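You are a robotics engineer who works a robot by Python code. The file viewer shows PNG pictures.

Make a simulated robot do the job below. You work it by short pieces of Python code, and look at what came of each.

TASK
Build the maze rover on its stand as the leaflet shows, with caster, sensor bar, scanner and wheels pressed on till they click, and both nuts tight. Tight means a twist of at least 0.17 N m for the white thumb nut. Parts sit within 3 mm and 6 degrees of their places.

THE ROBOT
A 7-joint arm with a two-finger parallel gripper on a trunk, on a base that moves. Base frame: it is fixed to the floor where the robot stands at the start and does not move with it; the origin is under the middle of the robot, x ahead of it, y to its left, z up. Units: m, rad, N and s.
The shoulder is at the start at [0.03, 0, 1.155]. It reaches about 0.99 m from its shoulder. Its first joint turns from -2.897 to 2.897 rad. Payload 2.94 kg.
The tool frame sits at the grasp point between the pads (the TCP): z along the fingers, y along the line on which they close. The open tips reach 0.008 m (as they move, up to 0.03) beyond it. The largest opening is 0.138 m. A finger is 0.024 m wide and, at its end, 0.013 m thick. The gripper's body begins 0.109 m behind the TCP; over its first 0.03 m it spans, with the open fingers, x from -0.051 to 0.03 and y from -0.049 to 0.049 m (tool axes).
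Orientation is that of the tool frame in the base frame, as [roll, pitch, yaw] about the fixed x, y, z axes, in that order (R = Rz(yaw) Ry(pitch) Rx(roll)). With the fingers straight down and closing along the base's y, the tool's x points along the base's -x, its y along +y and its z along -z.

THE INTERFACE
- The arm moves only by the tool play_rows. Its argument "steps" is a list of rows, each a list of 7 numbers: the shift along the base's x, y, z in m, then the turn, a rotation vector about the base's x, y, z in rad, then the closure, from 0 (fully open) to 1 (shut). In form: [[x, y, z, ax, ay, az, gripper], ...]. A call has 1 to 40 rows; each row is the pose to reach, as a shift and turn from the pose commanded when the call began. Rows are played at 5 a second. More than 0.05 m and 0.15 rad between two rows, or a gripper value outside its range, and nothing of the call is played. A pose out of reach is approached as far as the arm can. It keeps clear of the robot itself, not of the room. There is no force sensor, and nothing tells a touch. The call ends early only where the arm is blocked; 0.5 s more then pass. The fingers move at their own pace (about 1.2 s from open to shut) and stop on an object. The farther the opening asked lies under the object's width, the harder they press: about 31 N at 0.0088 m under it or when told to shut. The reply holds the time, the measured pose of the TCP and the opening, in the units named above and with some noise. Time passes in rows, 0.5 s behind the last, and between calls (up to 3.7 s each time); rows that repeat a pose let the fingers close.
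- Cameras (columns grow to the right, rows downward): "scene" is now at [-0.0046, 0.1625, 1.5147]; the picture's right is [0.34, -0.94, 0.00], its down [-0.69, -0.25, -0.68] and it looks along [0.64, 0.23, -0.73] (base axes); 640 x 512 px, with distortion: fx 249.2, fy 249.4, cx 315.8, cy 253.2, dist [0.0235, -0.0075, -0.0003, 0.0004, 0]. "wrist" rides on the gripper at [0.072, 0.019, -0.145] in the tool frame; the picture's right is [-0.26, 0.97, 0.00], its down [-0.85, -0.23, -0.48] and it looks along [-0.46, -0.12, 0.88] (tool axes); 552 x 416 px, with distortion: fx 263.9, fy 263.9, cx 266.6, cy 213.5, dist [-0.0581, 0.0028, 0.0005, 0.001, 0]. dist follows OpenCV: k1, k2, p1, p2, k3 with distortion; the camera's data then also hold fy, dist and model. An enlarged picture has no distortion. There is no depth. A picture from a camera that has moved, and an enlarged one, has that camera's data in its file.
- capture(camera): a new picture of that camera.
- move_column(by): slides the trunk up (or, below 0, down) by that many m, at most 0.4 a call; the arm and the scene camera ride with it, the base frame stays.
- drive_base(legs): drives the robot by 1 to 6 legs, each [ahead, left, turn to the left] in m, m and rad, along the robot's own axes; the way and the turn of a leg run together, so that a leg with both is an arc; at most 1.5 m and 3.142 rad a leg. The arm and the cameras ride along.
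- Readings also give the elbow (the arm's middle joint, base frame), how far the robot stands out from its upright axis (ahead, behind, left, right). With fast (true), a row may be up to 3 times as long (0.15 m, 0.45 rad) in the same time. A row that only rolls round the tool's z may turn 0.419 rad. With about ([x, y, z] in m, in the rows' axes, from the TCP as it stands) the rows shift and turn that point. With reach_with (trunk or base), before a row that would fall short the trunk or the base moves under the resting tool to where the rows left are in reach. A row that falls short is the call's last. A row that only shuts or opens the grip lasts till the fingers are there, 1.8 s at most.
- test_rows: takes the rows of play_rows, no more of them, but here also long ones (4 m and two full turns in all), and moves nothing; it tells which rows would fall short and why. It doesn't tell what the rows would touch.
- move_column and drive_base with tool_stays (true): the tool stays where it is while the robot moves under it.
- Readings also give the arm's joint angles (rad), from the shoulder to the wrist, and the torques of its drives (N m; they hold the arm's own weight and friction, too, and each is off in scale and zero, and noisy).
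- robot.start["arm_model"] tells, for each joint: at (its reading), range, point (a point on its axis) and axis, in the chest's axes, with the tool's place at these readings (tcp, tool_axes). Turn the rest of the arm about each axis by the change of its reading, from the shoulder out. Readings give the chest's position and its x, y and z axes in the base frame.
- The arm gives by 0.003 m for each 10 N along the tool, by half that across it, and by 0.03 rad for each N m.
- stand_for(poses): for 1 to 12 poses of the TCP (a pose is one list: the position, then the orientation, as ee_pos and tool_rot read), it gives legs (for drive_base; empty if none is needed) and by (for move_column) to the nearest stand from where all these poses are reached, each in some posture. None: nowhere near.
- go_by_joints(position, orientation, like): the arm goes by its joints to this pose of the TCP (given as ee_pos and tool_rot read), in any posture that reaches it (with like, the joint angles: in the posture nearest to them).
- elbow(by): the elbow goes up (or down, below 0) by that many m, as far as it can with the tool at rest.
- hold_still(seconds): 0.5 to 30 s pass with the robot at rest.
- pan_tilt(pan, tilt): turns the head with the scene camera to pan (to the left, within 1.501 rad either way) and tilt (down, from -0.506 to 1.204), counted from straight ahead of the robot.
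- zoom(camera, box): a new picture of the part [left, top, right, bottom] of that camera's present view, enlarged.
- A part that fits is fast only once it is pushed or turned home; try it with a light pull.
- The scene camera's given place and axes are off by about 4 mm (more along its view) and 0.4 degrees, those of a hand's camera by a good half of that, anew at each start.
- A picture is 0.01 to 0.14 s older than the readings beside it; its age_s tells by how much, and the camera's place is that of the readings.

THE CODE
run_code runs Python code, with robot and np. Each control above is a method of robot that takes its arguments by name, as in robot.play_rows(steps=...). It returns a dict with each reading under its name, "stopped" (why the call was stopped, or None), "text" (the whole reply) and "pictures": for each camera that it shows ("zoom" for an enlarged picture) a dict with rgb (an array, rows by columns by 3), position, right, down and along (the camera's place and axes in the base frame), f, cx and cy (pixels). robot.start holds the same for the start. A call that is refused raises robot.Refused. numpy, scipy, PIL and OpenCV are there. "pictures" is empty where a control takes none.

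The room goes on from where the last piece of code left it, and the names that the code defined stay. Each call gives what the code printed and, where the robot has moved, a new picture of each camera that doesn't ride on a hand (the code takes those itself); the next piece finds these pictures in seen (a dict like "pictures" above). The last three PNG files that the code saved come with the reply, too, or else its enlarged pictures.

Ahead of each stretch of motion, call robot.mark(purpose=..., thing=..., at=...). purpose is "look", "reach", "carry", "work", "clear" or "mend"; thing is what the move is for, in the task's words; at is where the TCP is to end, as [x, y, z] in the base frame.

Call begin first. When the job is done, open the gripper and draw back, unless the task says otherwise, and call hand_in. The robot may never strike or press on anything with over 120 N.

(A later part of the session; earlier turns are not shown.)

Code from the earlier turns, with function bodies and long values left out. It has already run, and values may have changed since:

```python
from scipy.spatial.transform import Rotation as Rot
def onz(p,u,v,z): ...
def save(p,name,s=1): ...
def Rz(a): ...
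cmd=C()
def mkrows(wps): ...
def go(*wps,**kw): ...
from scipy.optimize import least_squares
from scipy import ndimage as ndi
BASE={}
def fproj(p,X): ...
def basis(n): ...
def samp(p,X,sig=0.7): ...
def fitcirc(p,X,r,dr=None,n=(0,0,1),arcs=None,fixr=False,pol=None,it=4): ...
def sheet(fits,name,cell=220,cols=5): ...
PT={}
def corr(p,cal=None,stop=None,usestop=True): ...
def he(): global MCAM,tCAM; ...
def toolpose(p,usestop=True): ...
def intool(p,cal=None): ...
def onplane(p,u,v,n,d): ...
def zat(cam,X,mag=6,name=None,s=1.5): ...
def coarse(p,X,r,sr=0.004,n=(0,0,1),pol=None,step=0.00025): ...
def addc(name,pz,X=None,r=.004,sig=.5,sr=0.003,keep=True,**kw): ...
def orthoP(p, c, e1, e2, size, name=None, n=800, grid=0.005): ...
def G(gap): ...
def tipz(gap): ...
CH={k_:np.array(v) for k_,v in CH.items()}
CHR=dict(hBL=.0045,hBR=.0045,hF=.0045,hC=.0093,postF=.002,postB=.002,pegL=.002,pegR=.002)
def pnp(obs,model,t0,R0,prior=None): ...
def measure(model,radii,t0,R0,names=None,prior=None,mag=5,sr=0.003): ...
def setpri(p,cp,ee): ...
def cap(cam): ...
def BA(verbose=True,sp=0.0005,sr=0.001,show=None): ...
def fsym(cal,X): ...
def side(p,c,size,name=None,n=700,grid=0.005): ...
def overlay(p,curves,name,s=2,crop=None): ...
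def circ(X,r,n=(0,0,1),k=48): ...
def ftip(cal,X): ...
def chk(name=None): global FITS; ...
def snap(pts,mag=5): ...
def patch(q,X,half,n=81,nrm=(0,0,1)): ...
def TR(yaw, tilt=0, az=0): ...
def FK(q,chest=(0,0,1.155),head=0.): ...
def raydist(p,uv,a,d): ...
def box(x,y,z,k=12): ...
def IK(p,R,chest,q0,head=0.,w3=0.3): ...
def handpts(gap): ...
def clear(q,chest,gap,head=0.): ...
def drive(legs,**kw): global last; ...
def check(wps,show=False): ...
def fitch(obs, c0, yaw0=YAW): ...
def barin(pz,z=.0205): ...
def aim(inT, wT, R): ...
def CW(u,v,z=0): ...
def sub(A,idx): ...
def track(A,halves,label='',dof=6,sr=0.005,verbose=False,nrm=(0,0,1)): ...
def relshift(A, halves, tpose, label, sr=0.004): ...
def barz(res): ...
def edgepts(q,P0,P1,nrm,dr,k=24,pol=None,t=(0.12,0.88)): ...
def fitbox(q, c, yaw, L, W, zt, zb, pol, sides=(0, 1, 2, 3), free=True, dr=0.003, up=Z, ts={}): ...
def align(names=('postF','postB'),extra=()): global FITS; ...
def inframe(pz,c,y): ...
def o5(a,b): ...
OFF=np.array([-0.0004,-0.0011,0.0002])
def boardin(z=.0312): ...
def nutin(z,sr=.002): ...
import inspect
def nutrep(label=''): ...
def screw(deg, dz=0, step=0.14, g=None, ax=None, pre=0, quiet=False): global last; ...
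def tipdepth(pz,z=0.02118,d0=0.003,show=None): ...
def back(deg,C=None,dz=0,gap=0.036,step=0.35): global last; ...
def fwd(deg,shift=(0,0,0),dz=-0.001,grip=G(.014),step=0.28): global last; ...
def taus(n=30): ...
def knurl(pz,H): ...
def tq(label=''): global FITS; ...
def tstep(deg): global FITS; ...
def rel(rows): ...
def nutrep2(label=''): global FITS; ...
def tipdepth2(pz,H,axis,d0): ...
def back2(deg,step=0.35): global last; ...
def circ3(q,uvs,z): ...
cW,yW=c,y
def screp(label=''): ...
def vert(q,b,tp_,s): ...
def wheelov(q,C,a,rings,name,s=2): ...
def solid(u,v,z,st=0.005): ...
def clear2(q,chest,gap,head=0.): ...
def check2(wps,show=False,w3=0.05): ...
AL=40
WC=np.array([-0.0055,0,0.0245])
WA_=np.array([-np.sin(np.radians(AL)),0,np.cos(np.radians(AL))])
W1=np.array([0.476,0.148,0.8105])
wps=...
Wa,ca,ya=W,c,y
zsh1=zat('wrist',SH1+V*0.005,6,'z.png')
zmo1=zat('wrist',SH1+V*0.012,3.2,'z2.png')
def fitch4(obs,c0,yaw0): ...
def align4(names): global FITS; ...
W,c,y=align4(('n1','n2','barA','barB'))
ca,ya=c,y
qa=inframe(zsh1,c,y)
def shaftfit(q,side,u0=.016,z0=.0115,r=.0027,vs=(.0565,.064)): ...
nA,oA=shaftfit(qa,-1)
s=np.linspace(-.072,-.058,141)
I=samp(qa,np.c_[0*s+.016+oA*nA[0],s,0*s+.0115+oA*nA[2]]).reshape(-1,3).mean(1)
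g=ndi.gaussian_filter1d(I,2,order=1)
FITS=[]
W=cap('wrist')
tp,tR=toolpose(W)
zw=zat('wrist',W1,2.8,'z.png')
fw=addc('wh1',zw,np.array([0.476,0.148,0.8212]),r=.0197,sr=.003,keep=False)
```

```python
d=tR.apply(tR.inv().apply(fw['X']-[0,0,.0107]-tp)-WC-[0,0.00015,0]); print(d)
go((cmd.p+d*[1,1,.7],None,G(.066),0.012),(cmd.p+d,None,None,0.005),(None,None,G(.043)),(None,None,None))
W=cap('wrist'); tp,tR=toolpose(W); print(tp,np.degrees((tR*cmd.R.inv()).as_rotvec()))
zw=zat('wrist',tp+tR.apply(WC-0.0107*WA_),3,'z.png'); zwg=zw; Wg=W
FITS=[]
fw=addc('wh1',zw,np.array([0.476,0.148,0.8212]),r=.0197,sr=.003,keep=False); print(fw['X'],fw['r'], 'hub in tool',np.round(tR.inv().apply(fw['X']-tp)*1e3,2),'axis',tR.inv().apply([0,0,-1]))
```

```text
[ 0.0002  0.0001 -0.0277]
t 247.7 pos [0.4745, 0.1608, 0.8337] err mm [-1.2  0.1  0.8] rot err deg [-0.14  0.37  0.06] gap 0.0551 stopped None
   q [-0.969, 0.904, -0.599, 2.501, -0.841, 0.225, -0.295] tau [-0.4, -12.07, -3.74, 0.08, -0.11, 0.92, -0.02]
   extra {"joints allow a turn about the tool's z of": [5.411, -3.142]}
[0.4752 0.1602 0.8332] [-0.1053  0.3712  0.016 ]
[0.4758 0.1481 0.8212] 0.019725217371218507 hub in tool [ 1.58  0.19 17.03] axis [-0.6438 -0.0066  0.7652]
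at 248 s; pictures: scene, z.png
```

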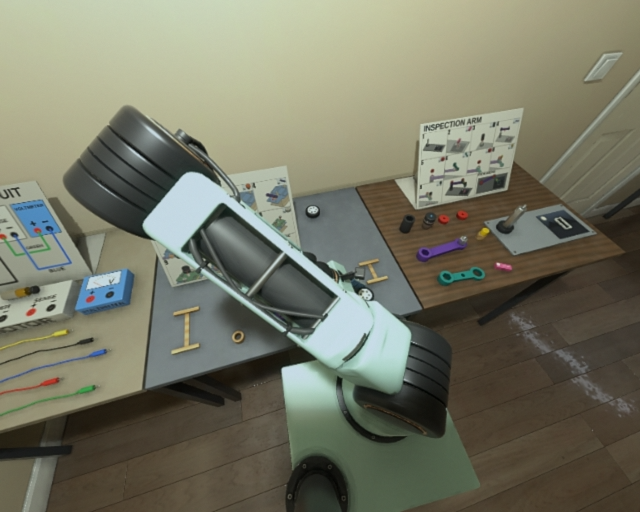

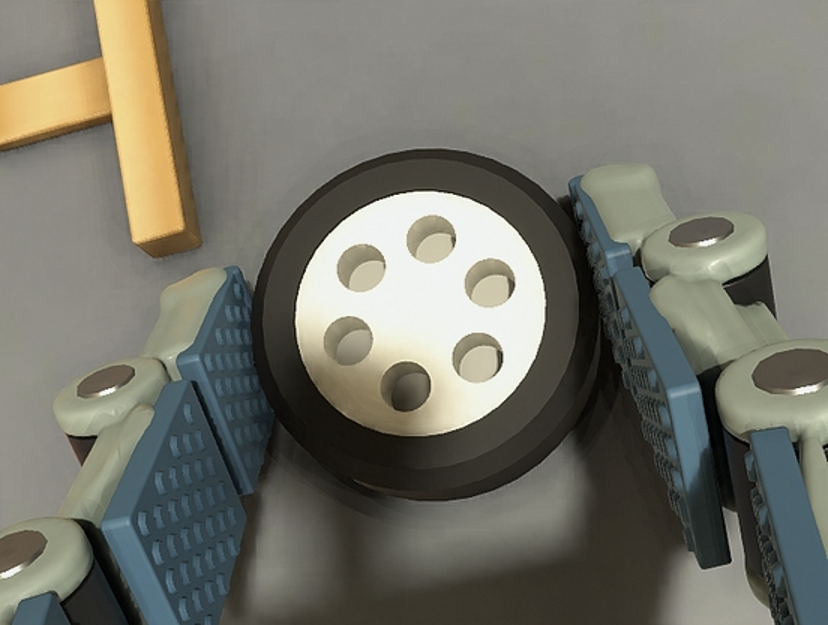

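```python
HUB=tR.inv().apply(fw['X']-tp); WAX=tR.inv().apply([0,0,-1.])
def wheelfit(pz,hub,ax,show=None):
    q=intool(pz); out=[]
    f=fitcirc(q,coarse(q,hub,.0197,.002,ax),.01972,dr=.0006,n=ax); out.append(('hub',f)); H=f['X']; e1,e2,n=basis(ax)
    th=np.radians(np.arange(0,360,1.)); I=samp(q,H+.0122*(np.cos(th)[:,None]*e1+np.sin(th)[:,None]*e2)).reshape(-1,3).mean(1)
    ph=np.angle((-(I-I.mean())*np.exp(6j*th)).sum())/6; Xs=[]
    for k_ in range(6):
        a=ph+k_*np.pi/3; g=fitcirc(q,H+.0122*(np.cos(a)*e1+np.sin(a)*e2),.0039,dr=.0006,n=ax); out.append(('h%d'%k_,g)); Xs.append(g['X'])
    Xs=np.array(Xs); M=Xs.mean(0)
    print('hub',np.round(H*1e3,2),'r',round(f['r']*1e3,3),'holes centre',np.round(M*1e3,2),'radii',np.round(np.linalg.norm(Xs-M,axis=1)*1e3,2),'hole r',np.round([g['r']*1e3 for _,g in out[1:]],2),'phase',round(np.degrees(ph),1))
    if show: sheet(out,show,cell=200,cols=4)
    return H,M,out
zw6=zat('wrist',tp+tR.apply(HUB),5); H,M,out=wheelfit(zw6,HUB,WAX,'f.png'); ref1=(zw6,H,M,out)
HUB=M.copy(); BORE=HUB+WAX*0.0212; print(BORE)
# mounting orientation: wheel axis along the chassis' V, closing axis level
def mountR(side,ax,yawc):
    Vc=Rz(yawc).apply([0,1.,0]); R0=TR(90,90-AL,90) if side<0 else TR(-90,90-AL,-90)
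    a=R0.apply(ax); b=-side*Vc; v=np.cross(a,b); return Rot.from_rotvec(v/np.linalg.norm(v)*np.arcsin(np.linalg.norm(v)))*R0
Rm1=mountR(-1,WAX,np.radians(3.65)); Vc=Rz(np.radians(3.65)).apply([0,1.,0]); print(Rm1.apply(WAX),Vc)
SH1=np.array([0.5496,0.3863,0.8637])+Rz(np.radians(3.65)).apply([.0156,-.0664,.0113]); pm1=aim(BORE,SH1,Rm1)-OFF; print(SH1,pm1)
pv=pm1-Vc*0.035+[0,0,-0.0]
wps=[(cmd.p+[0,0,0.02],None,None,0.01),(np.array([0.51,0.17,0.885]),TR(90,12,-90),None,0.03,.149),(np.array([0.56,0.20,0.905]),TR(90,25,90),None,0.03,.149),(pm1-Vc*0.05+[0,0,0.004],Rm1,None,0.03,.149)]
check2(wps+[(pm1+Vc*0.01,None,None)],True); print(robot.test_rows(steps=rel(mkrows(wps+[(pm1+Vc*0.01,None,None)])))['text'])
```

```text
hub [ 1.53  0.22 16.98] r 19.721 holes centre [ 1.45  0.25 16.92] radii [11.94 11.94 11.94 11.94 11.95 11.94] hole r [3.98 3.97 3.98 3.97 3.97 3.98] phase 20.8
[-0.0122  0.0001  0.0331]
[-0.0637  0.998  -0.    ] [-0.0637  0.998   0.    ]
[0.5694 0.321  0.875 ] [0.5722 0.289  0.8868]
[0.476 0.161 0.843] [-0.36  0.72 -0.    2.51 -1.4   0.68  0.15] {'hand_leaf': 0.184, 'low': 0.812, 'hand_rov': 0.045, 'hand_oth': 0.019, 'arm_rov': 0.059, '-ik': -0.0}
[0.476 0.161 0.853] [-0.36  0.69 -0.    2.52 -1.36  0.68  0.1 ] {'hand_leaf': 0.189, 'low': 0.822, 'hand_rov': 0.052, 'hand_oth': 0.027, 'arm_rov': 0.067, '-ik': -0.0}
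[0.484 0.163 0.861] [-0.26  0.58  0.    2.54 -1.35  0.58 -0.04] {'hand_leaf': 0.19, 'low': 0.829, 'hand_rov': 0.07, 'hand_oth': 0.035, 'arm_rov': 0.091, '-ik': -0.0}
[0.493 0.165 0.869] [-0.16  0.49  0.    2.54 -1.27  0.48 -0.25] {'hand_leaf': 0.187, 'low': 0.837, 'hand_rov': 0.089, 'hand_oth': 0.041, 'arm_rov': 0.114, '-ik': -0.0}
[0.501 0.168 0.877] [-0.05  0.42  0.    2.52 -1.07  0.38 -0.56] {'hand_leaf': 0.183, 'low': 0.845, 'hand_rov': 0.108, 'hand_oth': 0.048, 'arm_rov': 0.137, '-ik': -0.0}
[0.51  0.17  0.885] [ 0.05  0.37  0.    2.49 -0.71  0.32 -1.02] {'hand_leaf': 0.179, 'low': 0.853, 'hand_rov': 0.128, 'hand_oth': 0.055, 'arm_rov': 0.159, '-ik': -0.0}
[0.52  0.176 0.889] [ 0.14  0.36  0.    2.45 -0.25  0.32 -1.55] {'hand_leaf': 0.171, 'low': 0.858, 'hand_rov': 0.139, 'hand_oth': 0.061, 'arm_rov': 0.175, '-ik': -0.0}
[0.53  0.182 0.893] [ 0.23  0.38  0.    2.39  0.12  0.39 -1.98] {'hand_leaf': 0.162, 'low': 0.862, 'hand_rov': 0.134, 'hand_oth': 0.069, 'arm_rov': 0.189, '-ik': -0.0}
[0.54  0.188 0.897] [ 0.3   0.41  0.    2.33  0.35  0.5  -2.26] {'hand_leaf': 0.152, 'low': 0.865, 'hand_rov': 0.126, 'hand_oth': 0.077, 'arm_rov': 0.202, '-ik': -0.0}
[0.55  0.194 0.901] [ 0.36  0.45  0.    2.26  0.49  0.62 -2.44] {'hand_leaf': 0.141, 'low': 0.869, 'hand_rov': 0.117, 'hand_oth': 0.086, 'arm_rov': 0.212, '-ik': -0.0}
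[0.56  0.2   0.905] [ 0.42  0.51  0.    2.19  0.58  0.75 -2.55] {'hand_leaf': 0.132, 'low': 0.873, 'hand_rov': 0.108, 'hand_oth': 0.096, 'arm_rov': 0.221, '-ik': -0.0}
[0.565 0.213 0.9  ] [ 0.46  0.6   0.    2.13  0.68  0.86 -2.67] {'hand_leaf': 0.118, 'low': 0.869, 'hand_rov': 0.093, 'hand_oth': 0.108, 'arm_rov': 0.218, '-ik': -0.0}
[0.57  0.226 0.896] [ 0.49  0.69  0.    2.07  0.75  0.97 -2.75] {'hand_leaf': 0.105, 'low': 0.865, 'hand_rov': 0.078, 'hand_oth': 0.115, 'arm_rov': 0.213, '-ik': -0.0}
[0.575 0.239 0.891] [ 0.51  0.79  0.    2.01  0.81  1.09 -2.82] {'hand_leaf': 0.093, 'low': 0.862, 'hand_rov': 0.063, 'hand_oth': 0.094, 'arm_rov': 0.207, '-ik': -0.0}
[0.574 0.269 0.889] [ 0.45  0.78  0.    2.06  0.87  1.05 -2.84] {'hand_leaf': 0.079, 'low': 0.86, 'hand_rov': 0.033, 'hand_oth': 0.092, 'arm_rov': 0.179, '-ik': -0.0}
[0.572 0.299 0.887] [ 0.39  0.77  0.    2.1   0.95  1.01 -2.86] {'hand_leaf': 0.073, 'low': 0.858, 'hand_rov': 0.003, 'hand_oth': 0.09, 'arm_rov': 0.152, '-ik': -0.0}
{'hand_leaf': 0.073, 'fore_leaf': 0.255, 'wrist_leaf': 0.181, 'wall': 0.352, 'low': 0.812, 'hand_rov': 0.003, 'hand_oth': 0.019, 'arm_rov': 0.059, 'arm_low': 0.93, '-ik': -0.0} q end [ 0.39  0.77  0.    2.1   0.95  1.01 -2.86]
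every row is in reach
every row is in reach
at 248 s; pictures: scene, f.png
```

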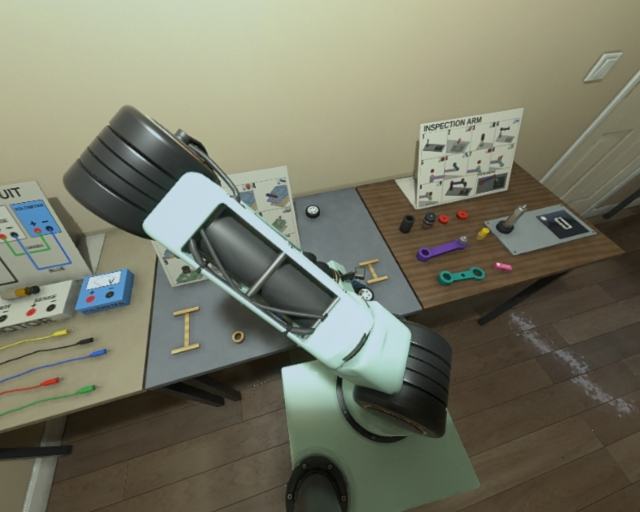

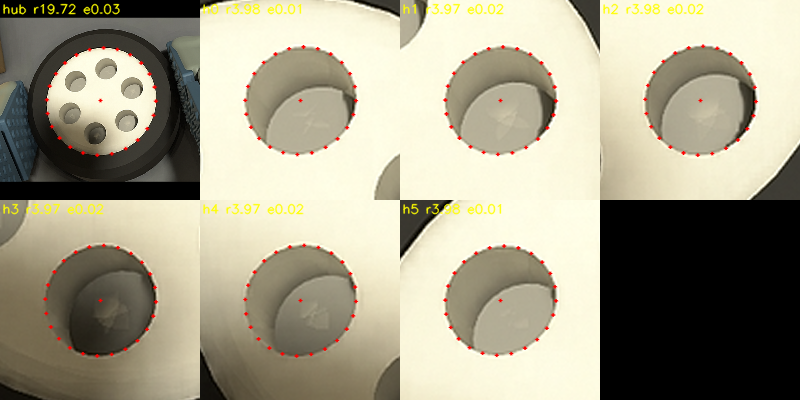

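```python
save(Wg,'w.png',2)
q=corr(Wa); print('from earlier view: black',onz(q,22/1.5,245/1.5,0.8),'purple',onz(q,5/1.5,118/1.5,0.8))
for D,dl in [(0.08,-0.022),(0.07,-0.025),(0.09,-0.02),(0.06,-0.028)]:
    p=pm1-Vc*D+[0,0,dl]; qq=intool(Wg); X=Rm1.inv().apply(SH1-p)
    e1,e2,n=basis(WAX); th=np.linspace(0,2*np.pi,60); rim=np.vstack([fproj(qq,HUB+WAX*d_+.028*(np.cos(th)[:,None]*e1+np.sin(th)[:,None]*e2)) for d_ in (.003,.0185)])
    print(D,dl,np.round(fproj(qq,X)[0]),'wheel rows',rim[:,1].min().round(),rim[:,1].max().round())
```

```text
from earlier view: black [ 0.7169 -0.091   0.8   ] purple [ 0.5857 -0.097   0.8   ]
0.08 -0.022 [285. 237.] wheel rows 156.0 236.0
0.07 -0.025 [285. 239.] wheel rows 156.0 236.0
0.09 -0.02 [286. 236.] wheel rows 156.0 236.0
0.06 -0.028 [285. 242.] wheel rows 156.0 236.0
at 248 s; pictures: w.png
```

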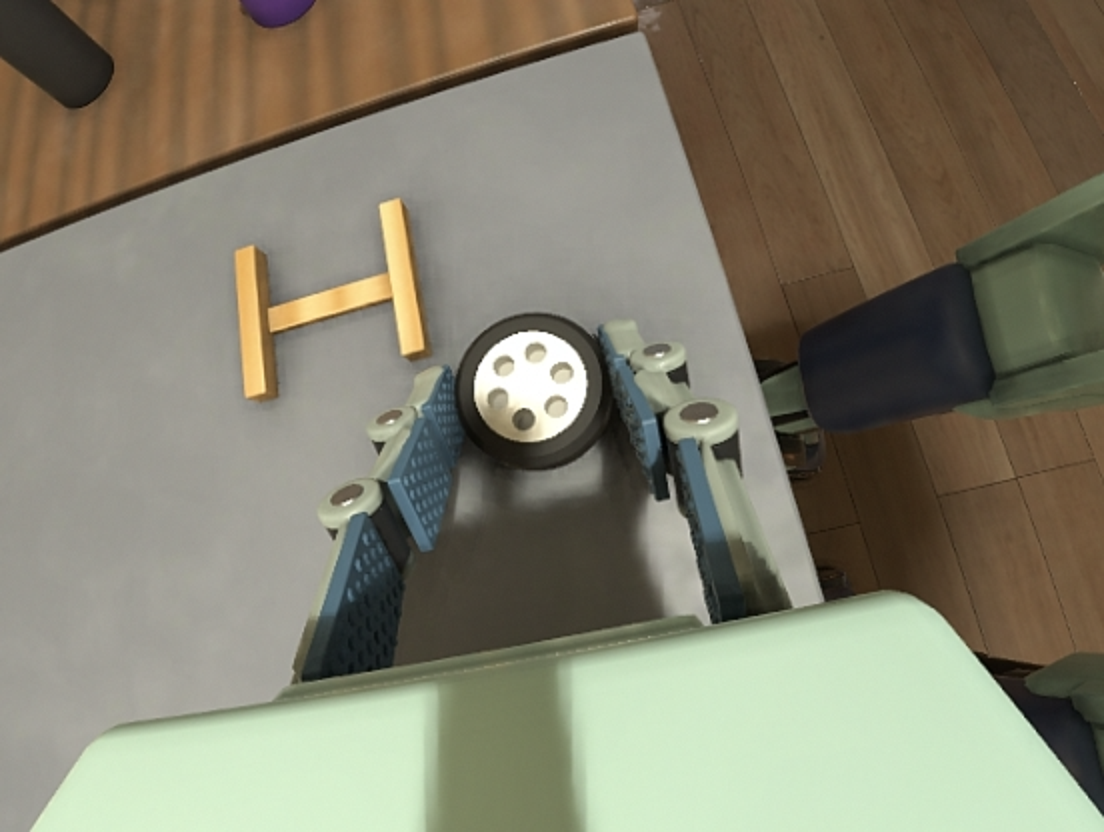

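```python
pv=pm1-Vc*0.055+[0,0,-0.031]
wps=[(cmd.p+[0,0,0.02],None,None,0.01),(np.array([0.51,0.175,0.872]),TR(90,12,-90),None,0.03,.149),(np.array([0.555,0.205,0.872]),TR(90,25,90),None,0.03,.149),(pv,Rm1,None,0.03,.12)]
check2(wps)
print('wheel low',[round(float((p+R.apply(HUB+WAX*.0106))[2]-.028*np.sqrt(max(0,1-R.apply(WAX)[2]**2))-.0106*abs(R.apply(WAX)[2])),3) for p,R,g in mkrows(wps)])
robot.mark(purpose='carry',thing='wheel',at=[float(v) for v in pm1])
go(*wps)
W=cap('wrist'); save(W,'w.png',2); tp,tR=toolpose(W)
zs=zat('wrist',SH1,6,'z.png')
zw6=zat('wrist',tp+tR.apply(HUB),5); H,M,out=wheelfit(zw6,HUB,WAX,'f.png')
```

```text
{'hand_leaf': 0.081, 'fore_leaf': 0.255, 'wrist_leaf': 0.214, 'wall': 0.352, 'low': 0.812, 'hand_rov': 0.045, 'hand_oth': 0.019, 'arm_rov': 0.059, 'arm_low': 0.922, '-ik': -0.0} q end [ 0.52  0.89  0.    1.97  0.82  1.05 -2.87]
every row is in reach
wheel low [0.809, 0.819, 0.82, 0.82, 0.822, 0.824, 0.822, 0.82, 0.82, 0.82, 0.822, 0.819, 0.818, 0.816, 0.816]
t 251.2 pos [0.5762, 0.2329, 0.8578] err mm [ 0.5 -1.2  2. ] rot err deg [ 0.38  0.   -0.11] gap 0.0551 stopped None
   q [1.114, 1.072, 0.705, 1.963, 0.108, 0.815, -2.274] tau [-0.54, -15.88, 5.65, -1.46, 0.76, 0.83, 0.05]
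   extra {"joints allow a turn about the tool's z of": [6.109, -1.745]}
hub [ 1.62  0.2  17.06] r 19.715 holes centre [ 1.57  0.23 17.02] radii [11.93 11.94 11.94 11.94 11.93 11.93] hole r [3.98 3.98 3.98 3.97 3.97 3.97] phase 21.4
at 251 s; pictures: scene, w.png, z.png, f.png
```

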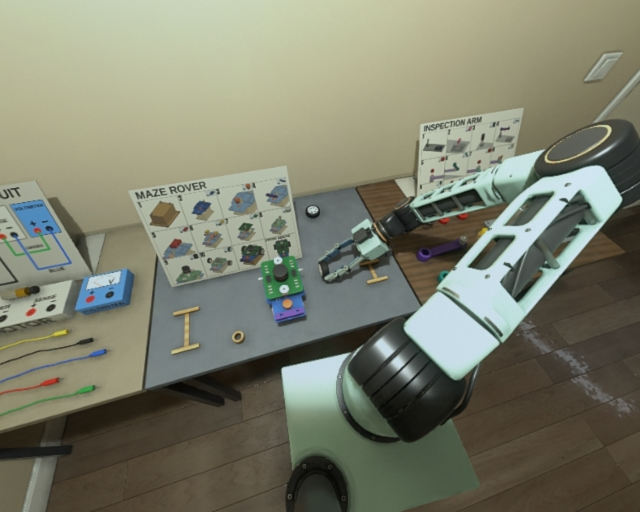

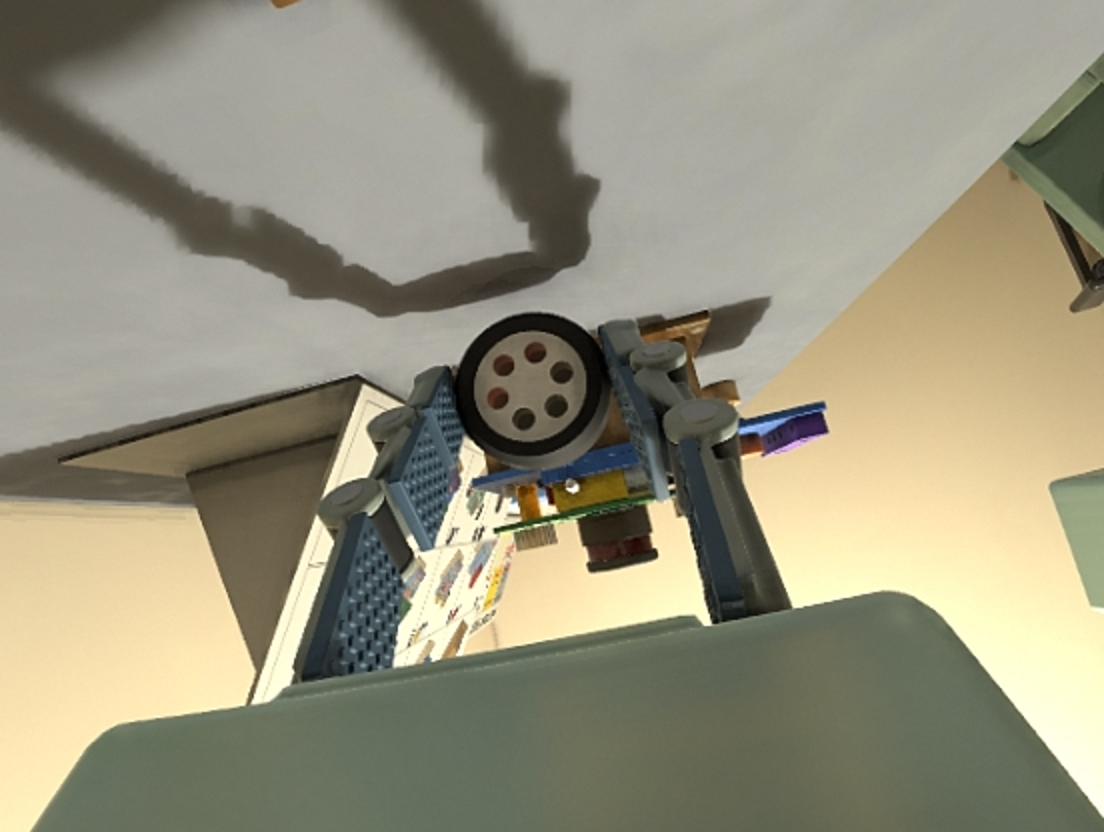

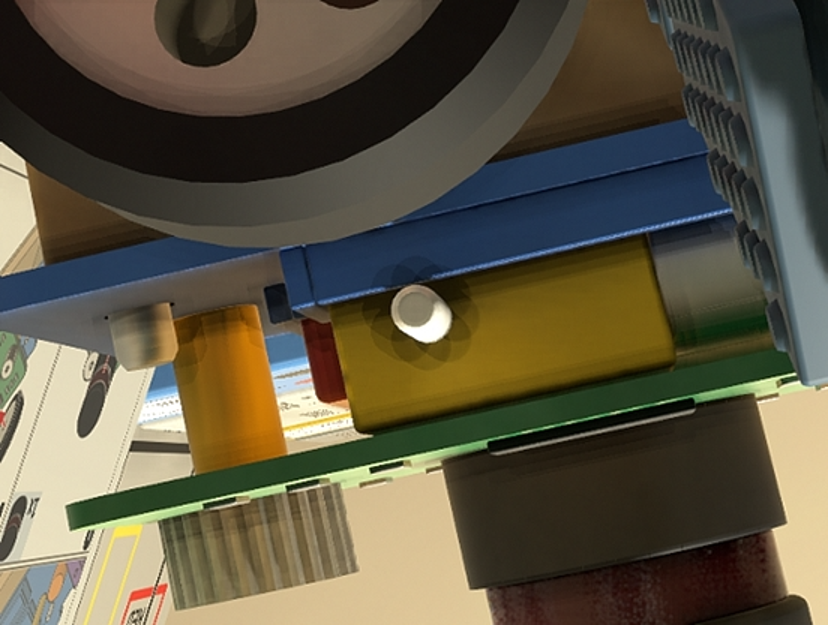

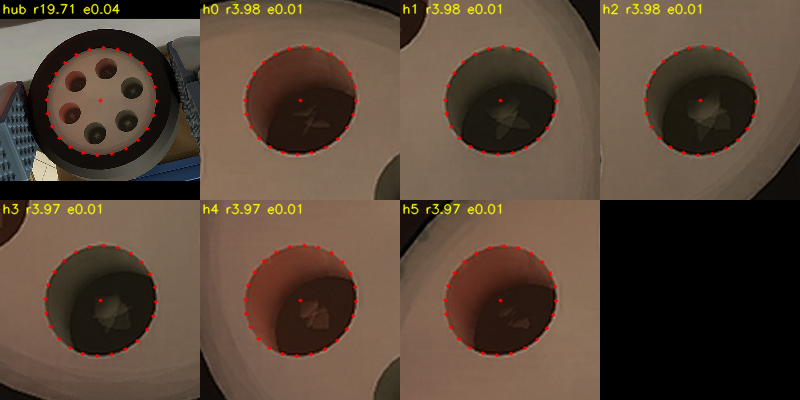

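```python
def holebottoms(pz,out,ax,dep=0.008):
    q=intool(pz); e1,e2,n=basis(ax); D=[]; F=[]
    for _,g in out[1:]:
        X=g['X']+ax*dep; v=q['position']-X; az=np.degrees(np.arctan2(v@e2,v@e1))
        f=fitcirc(q,X,.00397,dr=.0007,n=ax,arcs=[(az+180-65,az+180+65)],fixr=True); D.append(f['X']-X); F.append(('b',f))
    D=np.array(D); print('bottom offset mm',np.round(np.median(D,0)*1e3,3),'sd',np.round(D.std(0)*1e3,2)); return np.median(D,0),F
for dep in (0.006,0.008,0.010): holebottoms(ref1[0],ref1[3],WAX,dep)
d0,F0=holebottoms(ref1[0],ref1[3],WAX,0.008); d1,F1=holebottoms(zw6,out,WAX,0.008)
sheet(F0+F1,'f.png',cell=170,cols=6)
FITS=[]; qs=corr(zs)
Xs=onplane(qs,416/1.5,309/1.5,Vc,SH1@Vc); f=fitcirc(qs,Xs,.0019,dr=.0003,n=Vc); FITS.append(('tip',f)); print(Xs,f['X'],f['r'],'vs SH1',np.round((f['X']-SH1)*1e3,2))
f2=fitcirc(qs,f['X']+Vc*.0013,.0027,dr=.0003,n=Vc,arcs=[(0,360)]); FITS.append(('full',f2)); print(f2['X']-Vc*.0013,f2['r'])
sheet(FITS,'f2.png',cell=350,cols=2); print(tp-cmd.p,np.degrees((tR*cmd.R.inv()).as_rotvec()))
```

```text
bottom offset mm [-0.604  0.181 -0.507] sd [0.12 0.16 0.1 ]
bottom offset mm [-0.211  0.09  -0.177] sd [0.03 0.04 0.03]
bottom offset mm [ 0.266 -0.145  0.223] sd [0.04 0.05 0.03]
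bottom offset mm [-0.211  0.09  -0.177] sd [0.03 0.04 0.03]
bottom offset mm [-0.065  0.098 -0.055] sd [0.14 0.21 0.12]
[0.5688 0.321  0.8748] [0.5689 0.321  0.8748] 0.0018737444910567212 vs SH1 [-0.49 -0.03 -0.24]
[0.5688 0.321  0.8749] 0.0028093265314425788
[-0.0002 -0.0013  0.0011] [ 0.3734  0.1512 -0.0863]
at 251 s; pictures: f.png, f2.png
```

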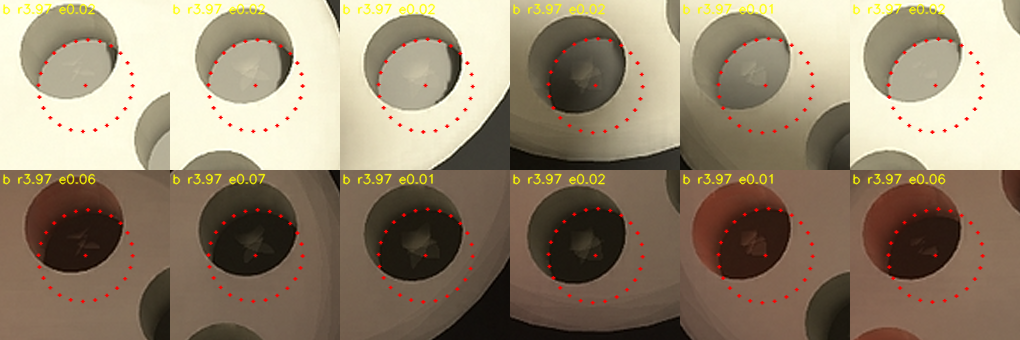

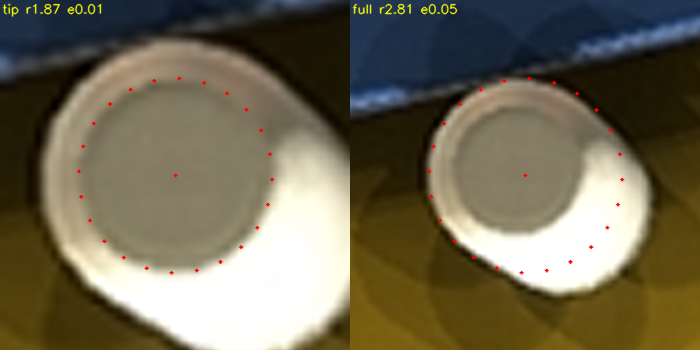

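```python
for i in range(6):
    print(i,np.round((F0[i][1]['X']-ref1[3][i+1][1]['X']-WAX*.008)*1e3,2),np.round((F1[i][1]['X']-out[i+1][1]['X']-WAX*.008)*1e3,2),round(F1[i][1]['res'],3))
zw3=zat('wrist',tp+tR.apply(HUB),3)
for nm,pz_,Hc in (('grip',zwg,ref1[2]),('now',zw3,M)):
    q=intool(pz_); e1,e2,n=basis(WAX); v=q['position']-Hc; az=np.degrees(np.arctan2(v@e2,v@e1))
    f=fitcirc(q,Hc+WAX*.0185,.028,dr=.001,n=WAX,arcs=[(az-35,az+35)],fixr=True); print(nm,np.round((f['X']-Hc-WAX*.0185)*1e3,2),f['res'])
    wheelov(q,Hc,WAX,[(0,.0197),(.0005,.0252),(.0032,.028),(.0185,.028)],nm+'.png')
```

```text
0 [-0.26  0.07 -0.22] [ 0.04 -0.27  0.03] 0.06
1 [-0.22  0.04 -0.18] [ 0.02 -0.21  0.01] 0.072
2 [-0.18  0.08 -0.15] [-0.15  0.05 -0.12] 0.015
3 [-0.18  0.1  -0.15] [-0.15  0.14 -0.13] 0.021
4 [-0.2   0.16 -0.17] [-0.19  0.16 -0.16] 0.014
5 [-0.24  0.14 -0.2 ] [0.21 0.32 0.18] 0.059
grip [ 0.29 -0.09  0.24] 0.011636934003870555
now [ 0.26 -0.11  0.22] 0.022442210547747393
at 251 s; pictures: grip.png, now.png
```

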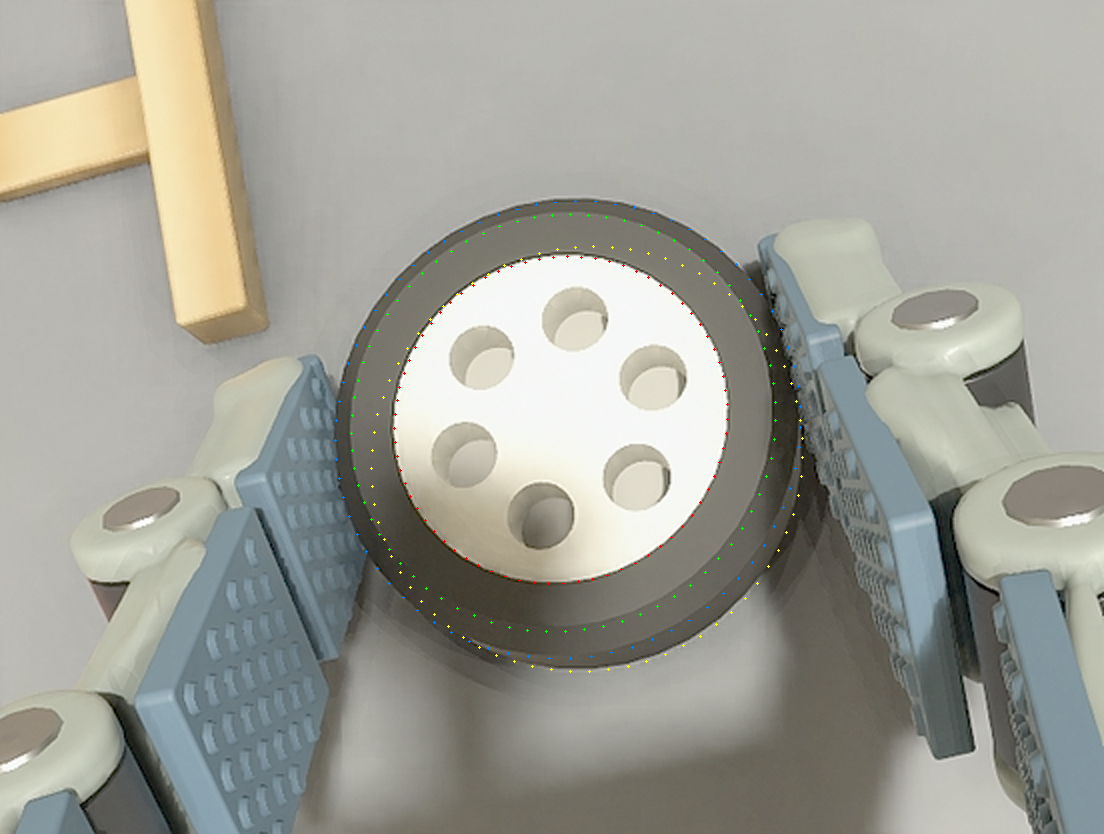

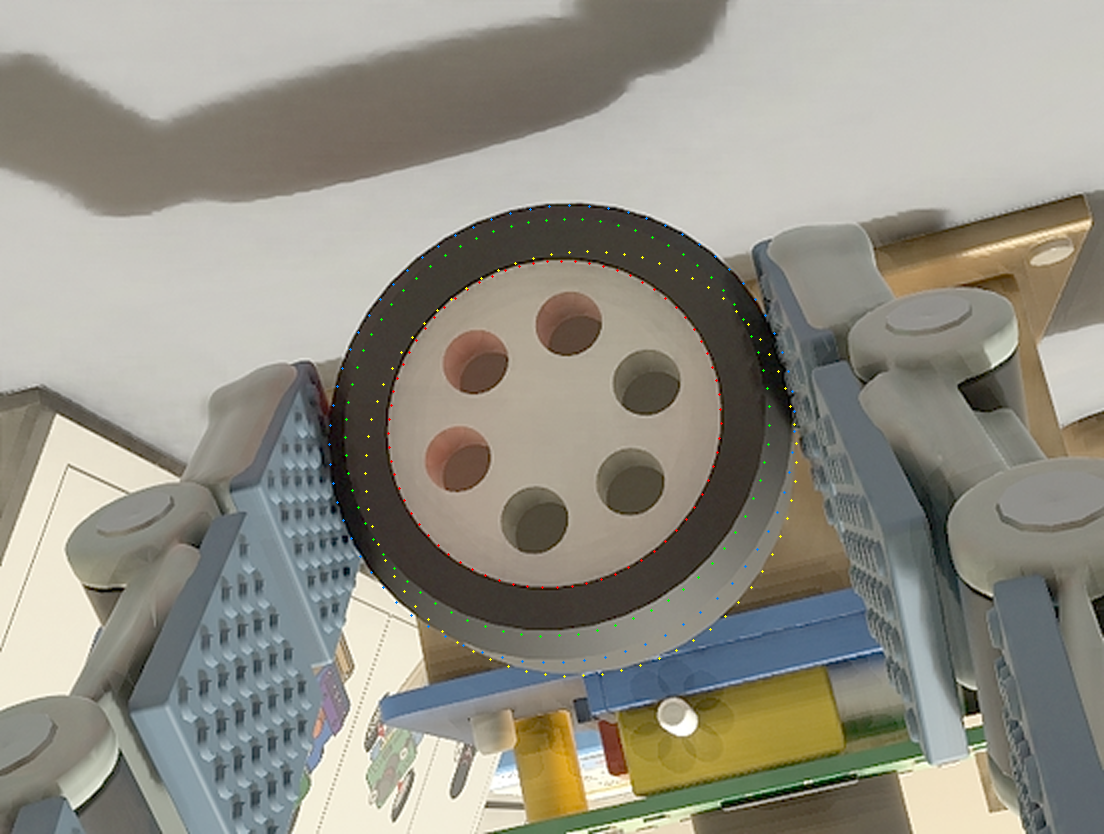

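```python
HUB=M.copy(); BORE=HUB+WAX*0.0212; SHT=f_sh=FITS[0][1]['X'].copy()
print({k_:np.round(v,4) for k_,v in PT.items() if k_[0]=='s'})
za=zat('wrist',cW+Rz(yW).apply([0,0,.045]),5,'l1.png'); zb=zat('wrist',cW+Rz(yW).apply([-.1,-.035,.0]),5,'l2.png'); zc=zat('wrist',cW+Rz(yW).apply([-.06,-.05,-.058]),5,'l3.png')
```

```text
{'sBL': array([0.6134, 0.4325, 0.8071]), 'sFL': array([0.4796, 0.4227, 0.8072]), 'sFR': array([0.4856, 0.341 , 0.807 ])}
at 251 s; pictures: l1.png, l2.png, l3.png
```

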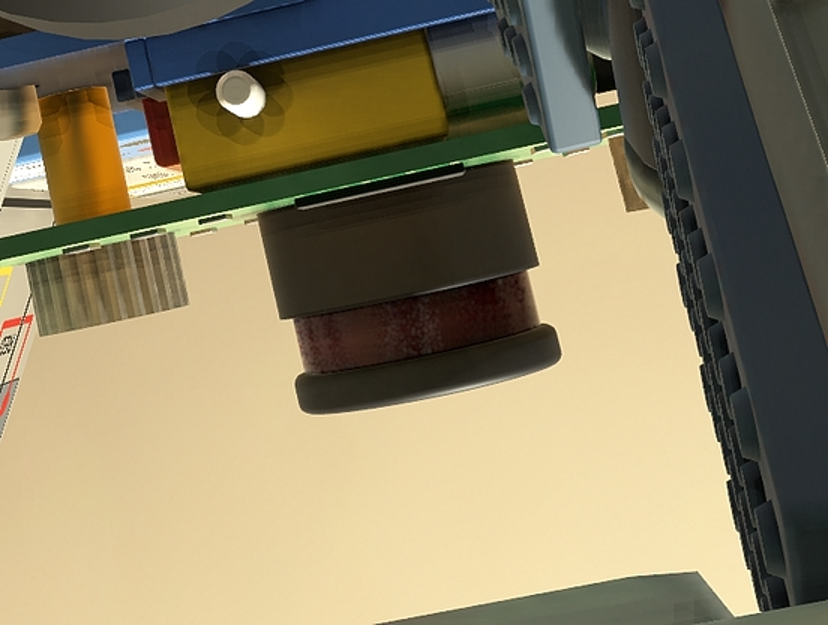

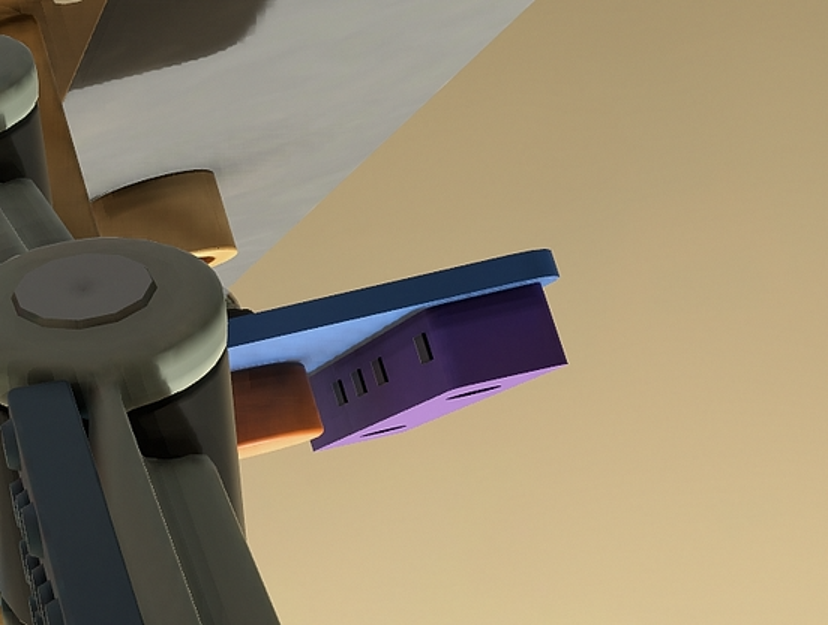

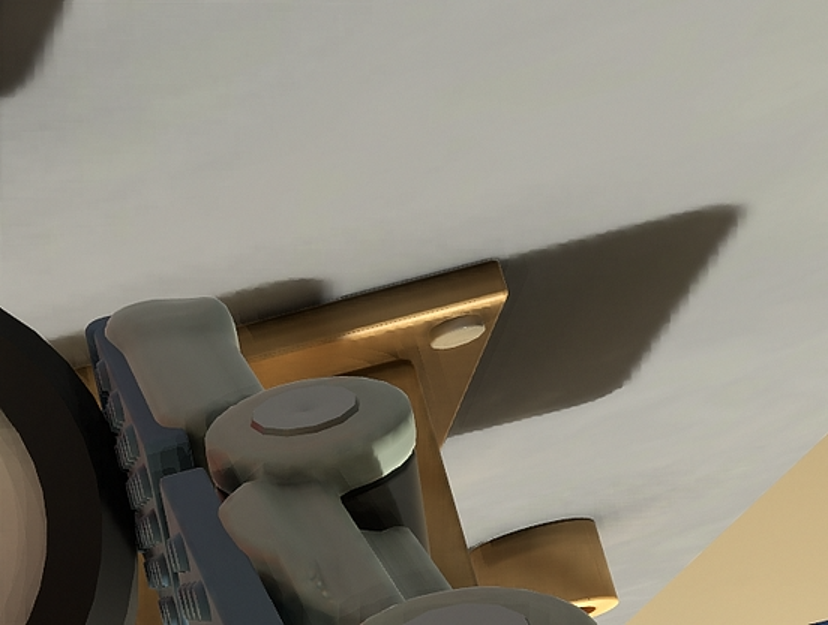

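```python
Uc=np.cross(Vc,[0,0,1.]); cc=SHT-Uc*.0156+Vc*.0664-[0,0,.0113]; print(cc)
def onV(pz,u,v,vv): return onplane(corr(pz),u/1.5,v/1.5,Vc,cc@Vc+vv)
qa=inframe(Wa,ca,ya); print('bar corners',[np.round(onz(qa,u/1.5,v/1.5,.0118)*1e3,1) for u,v in [(515,125),(524,101),(644,167),(654,140)]], 'screw v',(PT['sFR']-cc)@Vc)
vb=-0.035
L=[onV(za,300,395,-.0014),onV(za,556,345,-.0014),onV(za,287,317,-.0014),onV(za,535,268,-.0014),onV(zb,560,350,vb),onV(zb,545,275,vb),onV(zc,458,333,(PT['sFR']-cc)@Vc),onV(zc,500,280,(PT['sFR']-cc)@Vc-.006)]
print(np.round([[(x-cc)@Uc,(x-cc)@Vc,x[2]-cc[2]] for x in L],4))
A=snap(L); HV=[.005,.005,.004,.004,.005,.005,.005,.005]
tp,tR=toolpose(A[0]); dT=SHT-Vc*0.003-(tp+tR.apply(BORE)); print('move',np.round(dT*1e3,2),'axis err deg',np.round(np.degrees([tR.apply(WAX)@Uc,tR.apply(WAX)[2]]),2))
```

```text
[0.5491 0.3863 0.8635]
bar corners [array([-102. ,  -37.6,   11.8]), array([-114.8,  -37.6,   11.8]), array([-102.9,   39. ,   11.8]), array([-117.3,   37.1,   11.8])] screw v -0.04115422572476831
[[ 0.021  -0.0014  0.0549]
 [-0.0197 -0.0014  0.0553]
 [ 0.0203 -0.0014  0.0428]
 [-0.0194 -0.0014  0.0432]
 [-0.1169 -0.035   0.0102]
 [-0.1182 -0.035  -0.0005]
 [-0.0669 -0.0412 -0.0563]
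 [-0.073  -0.0472 -0.0604]]
move [-4.07 52.01 29.75] axis err deg [0.09 0.38]
at 251 s; pictures: 1290_zoom.png, 1291_zoom.png, 1292_zoom.png
```

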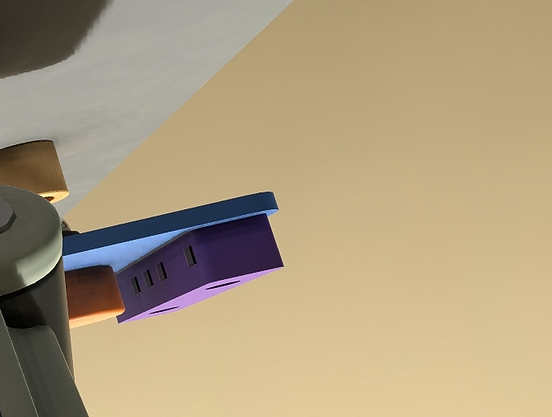

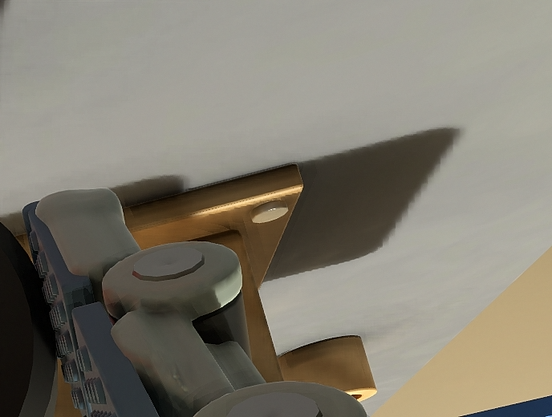

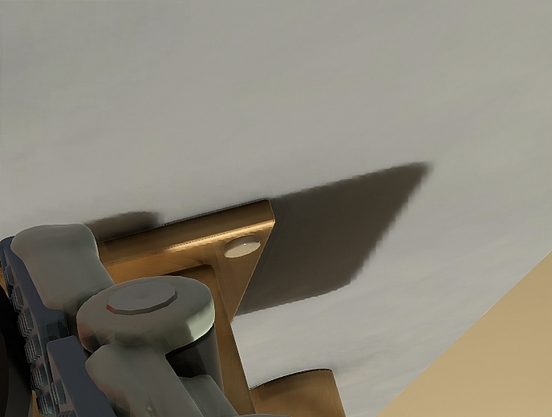

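```python
vb=-0.0376; L[4]=onV(zb,560,350,vb); L[5]=onV(zb,545,275,vb)
A=snap(L)
pt=cmd.p+dT+[0,0,0.0006]
go((pt-Vc*0.012,None,None,0.02),(pt-Vc*0.003,None,None,0.009),(pt,None,None))
def whrep(label='',dof=6,side=-1,ver=True):
    t,R=track(A,HV,label,verbose=ver,nrm=Vc,dof=dof)
    tp,tR=toolpose(BASE['wrist']); pz=zat('wrist',tp+tR.apply(HUB),5); H,M,out=wheelfit(pz,HUB,WAX)
    B=t+R.apply(M+WAX*0.0212); e=SHT-B; a=R.apply(WAX)
    print('   shaft tip - bore mouth: U %.2f Z %.2f  entered %.2f mm; axis err deg'%(e@Uc*1e3,e[2]*1e3,(e@Vc)*side*1e3),np.round(np.degrees([a@Uc,a[2]]),2))
    zat('wrist',tp+tR.apply(HUB),2.2,'z.png',1.7)
    return t,R,e
t,R,e=whrep('front')
```

```text
t 252.6 pos [0.5715, 0.2851, 0.8859] err mm [-0.2 -1.  -0.3] rot err deg [ 0.21  0.07 -0.02] gap 0.0551 stopped None
   q [1.086, 0.998, 0.782, 2.084, 0.164, 0.724, -2.213] tau [-0.46, -13.95, 5.74, -2.09, 0.82, 0.82, 0.03]
   extra {"joints allow a turn about the tool's z of": [6.109, -1.92]}
   0 [-0.12 -0.01 -0.51] 0.84
   1 [-0.07 -0.   -0.31] 0.7
   2 [-0.09 -0.01  0.11] 0.75
   3 rejected 0.5492439
   4 [ 0.17  0.01 -0.12] 0.99
   5 [ 0.2   0.01 -0.62] 0.88
   6 [-2.81 -0.18 -1.51] 0.68
   7 [-0.09 -0.01 -0.18] 0.92
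pnp rms px 5.19
front 7 pts: tool moved mm [-3.27 52.16 29.34] deg [-0.08  0.14  0.49]
hub [ 1.63  0.21 17.07] r 19.719 holes centre [ 1.56  0.24 17.01] radii [11.94 11.94 11.93 11.94 11.94 11.93] hole r [3.97 3.98 3.98 3.97 3.97 3.97] phase 21.5
   shaft tip - bore mouth: U -0.49 Z 0.45  entered -2.92 mm; axis err deg [-0.4   0.31]
at 253 s; pictures: scene, z.png
```

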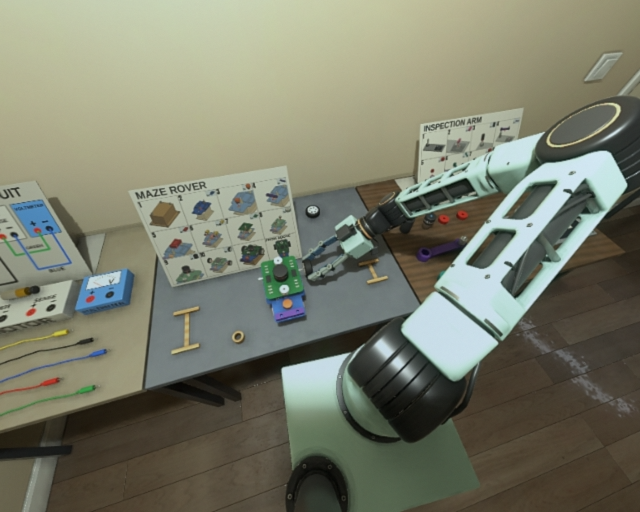

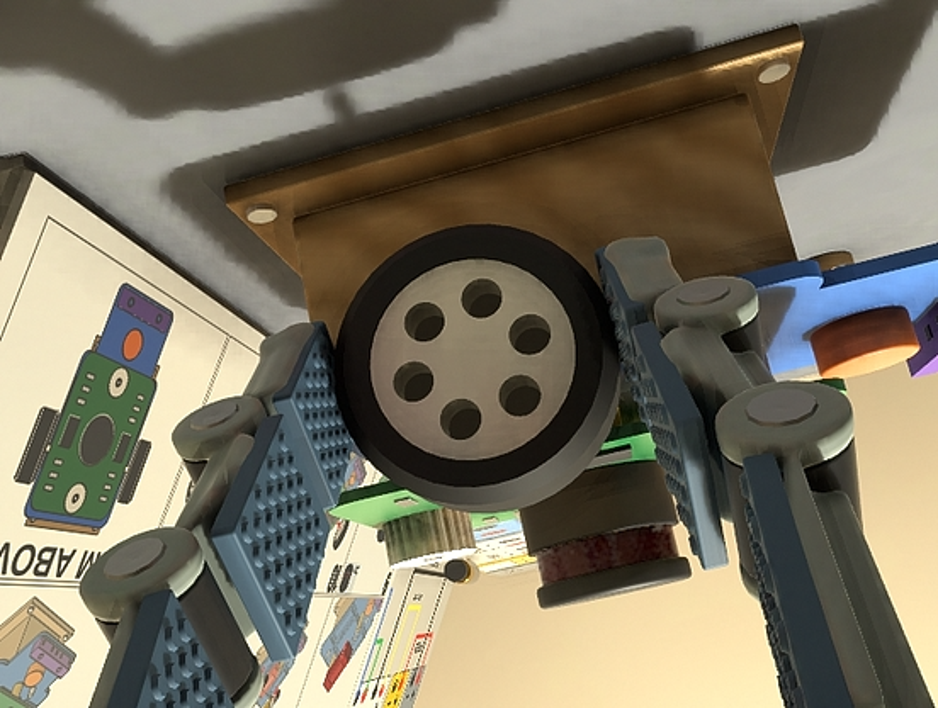

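```python
keep=[0,1,2,4,5,7]; A=(A[0],[A[1][i] for i in keep]); HV=[HV[i] for i in keep]
t,R,e=whrep('front',dof=3); t6,R6,e6=whrep('front',dof=6,ver=False)
tp,tR=toolpose(BASE['wrist']); print('by picture pose alone',np.round([(SHT-tp-tR.apply(BORE))@x*1e3 for x in (Uc,Vc,np.array([0,0,1]))],2))
```

```text
0 [-0.12 -0.01 -0.51] 0.84
   1 [-0.07 -0.   -0.31] 0.7
   2 [-0.09 -0.01  0.1 ] 0.75
   3 [ 0.17  0.01 -0.12] 0.99
   4 [ 0.2   0.01 -0.62] 0.88
   5 [-0.09 -0.01 -0.18] 0.92
pnp rms px 1.15
front 6 pts: tool moved mm [-4.06 51.48 29.72] deg [-0.26 -0.01  0.  ]
hub [ 1.63  0.21 17.07] r 19.715 holes centre [ 1.56  0.24 17.01] radii [11.94 11.94 11.93 11.94 11.94 11.93] hole r [3.97 3.97 3.98 3.98 3.97 3.97] phase 21.5
   shaft tip - bore mouth: U 0.03 Z 0.17  entered -3.58 mm; axis err deg [0.09 0.12]
pnp rms px 1.08
front 6 pts: tool moved mm [-3.64 51.82 29.43] deg [-0.15  0.1   0.27]
hub [ 1.63  0.21 17.07] r 19.716 holes centre [ 1.56  0.24 17.01] radii [11.94 11.94 11.94 11.94 11.94 11.93] hole r [3.97 3.97 3.98 3.97 3.97 3.97] phase 21.5
   shaft tip - bore mouth: U -0.23 Z 0.39  entered -3.25 mm; axis err deg [-0.18  0.24]
by picture pose alone [0.11 3.16 0.56]
at 253 s; pictures: z.png
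```

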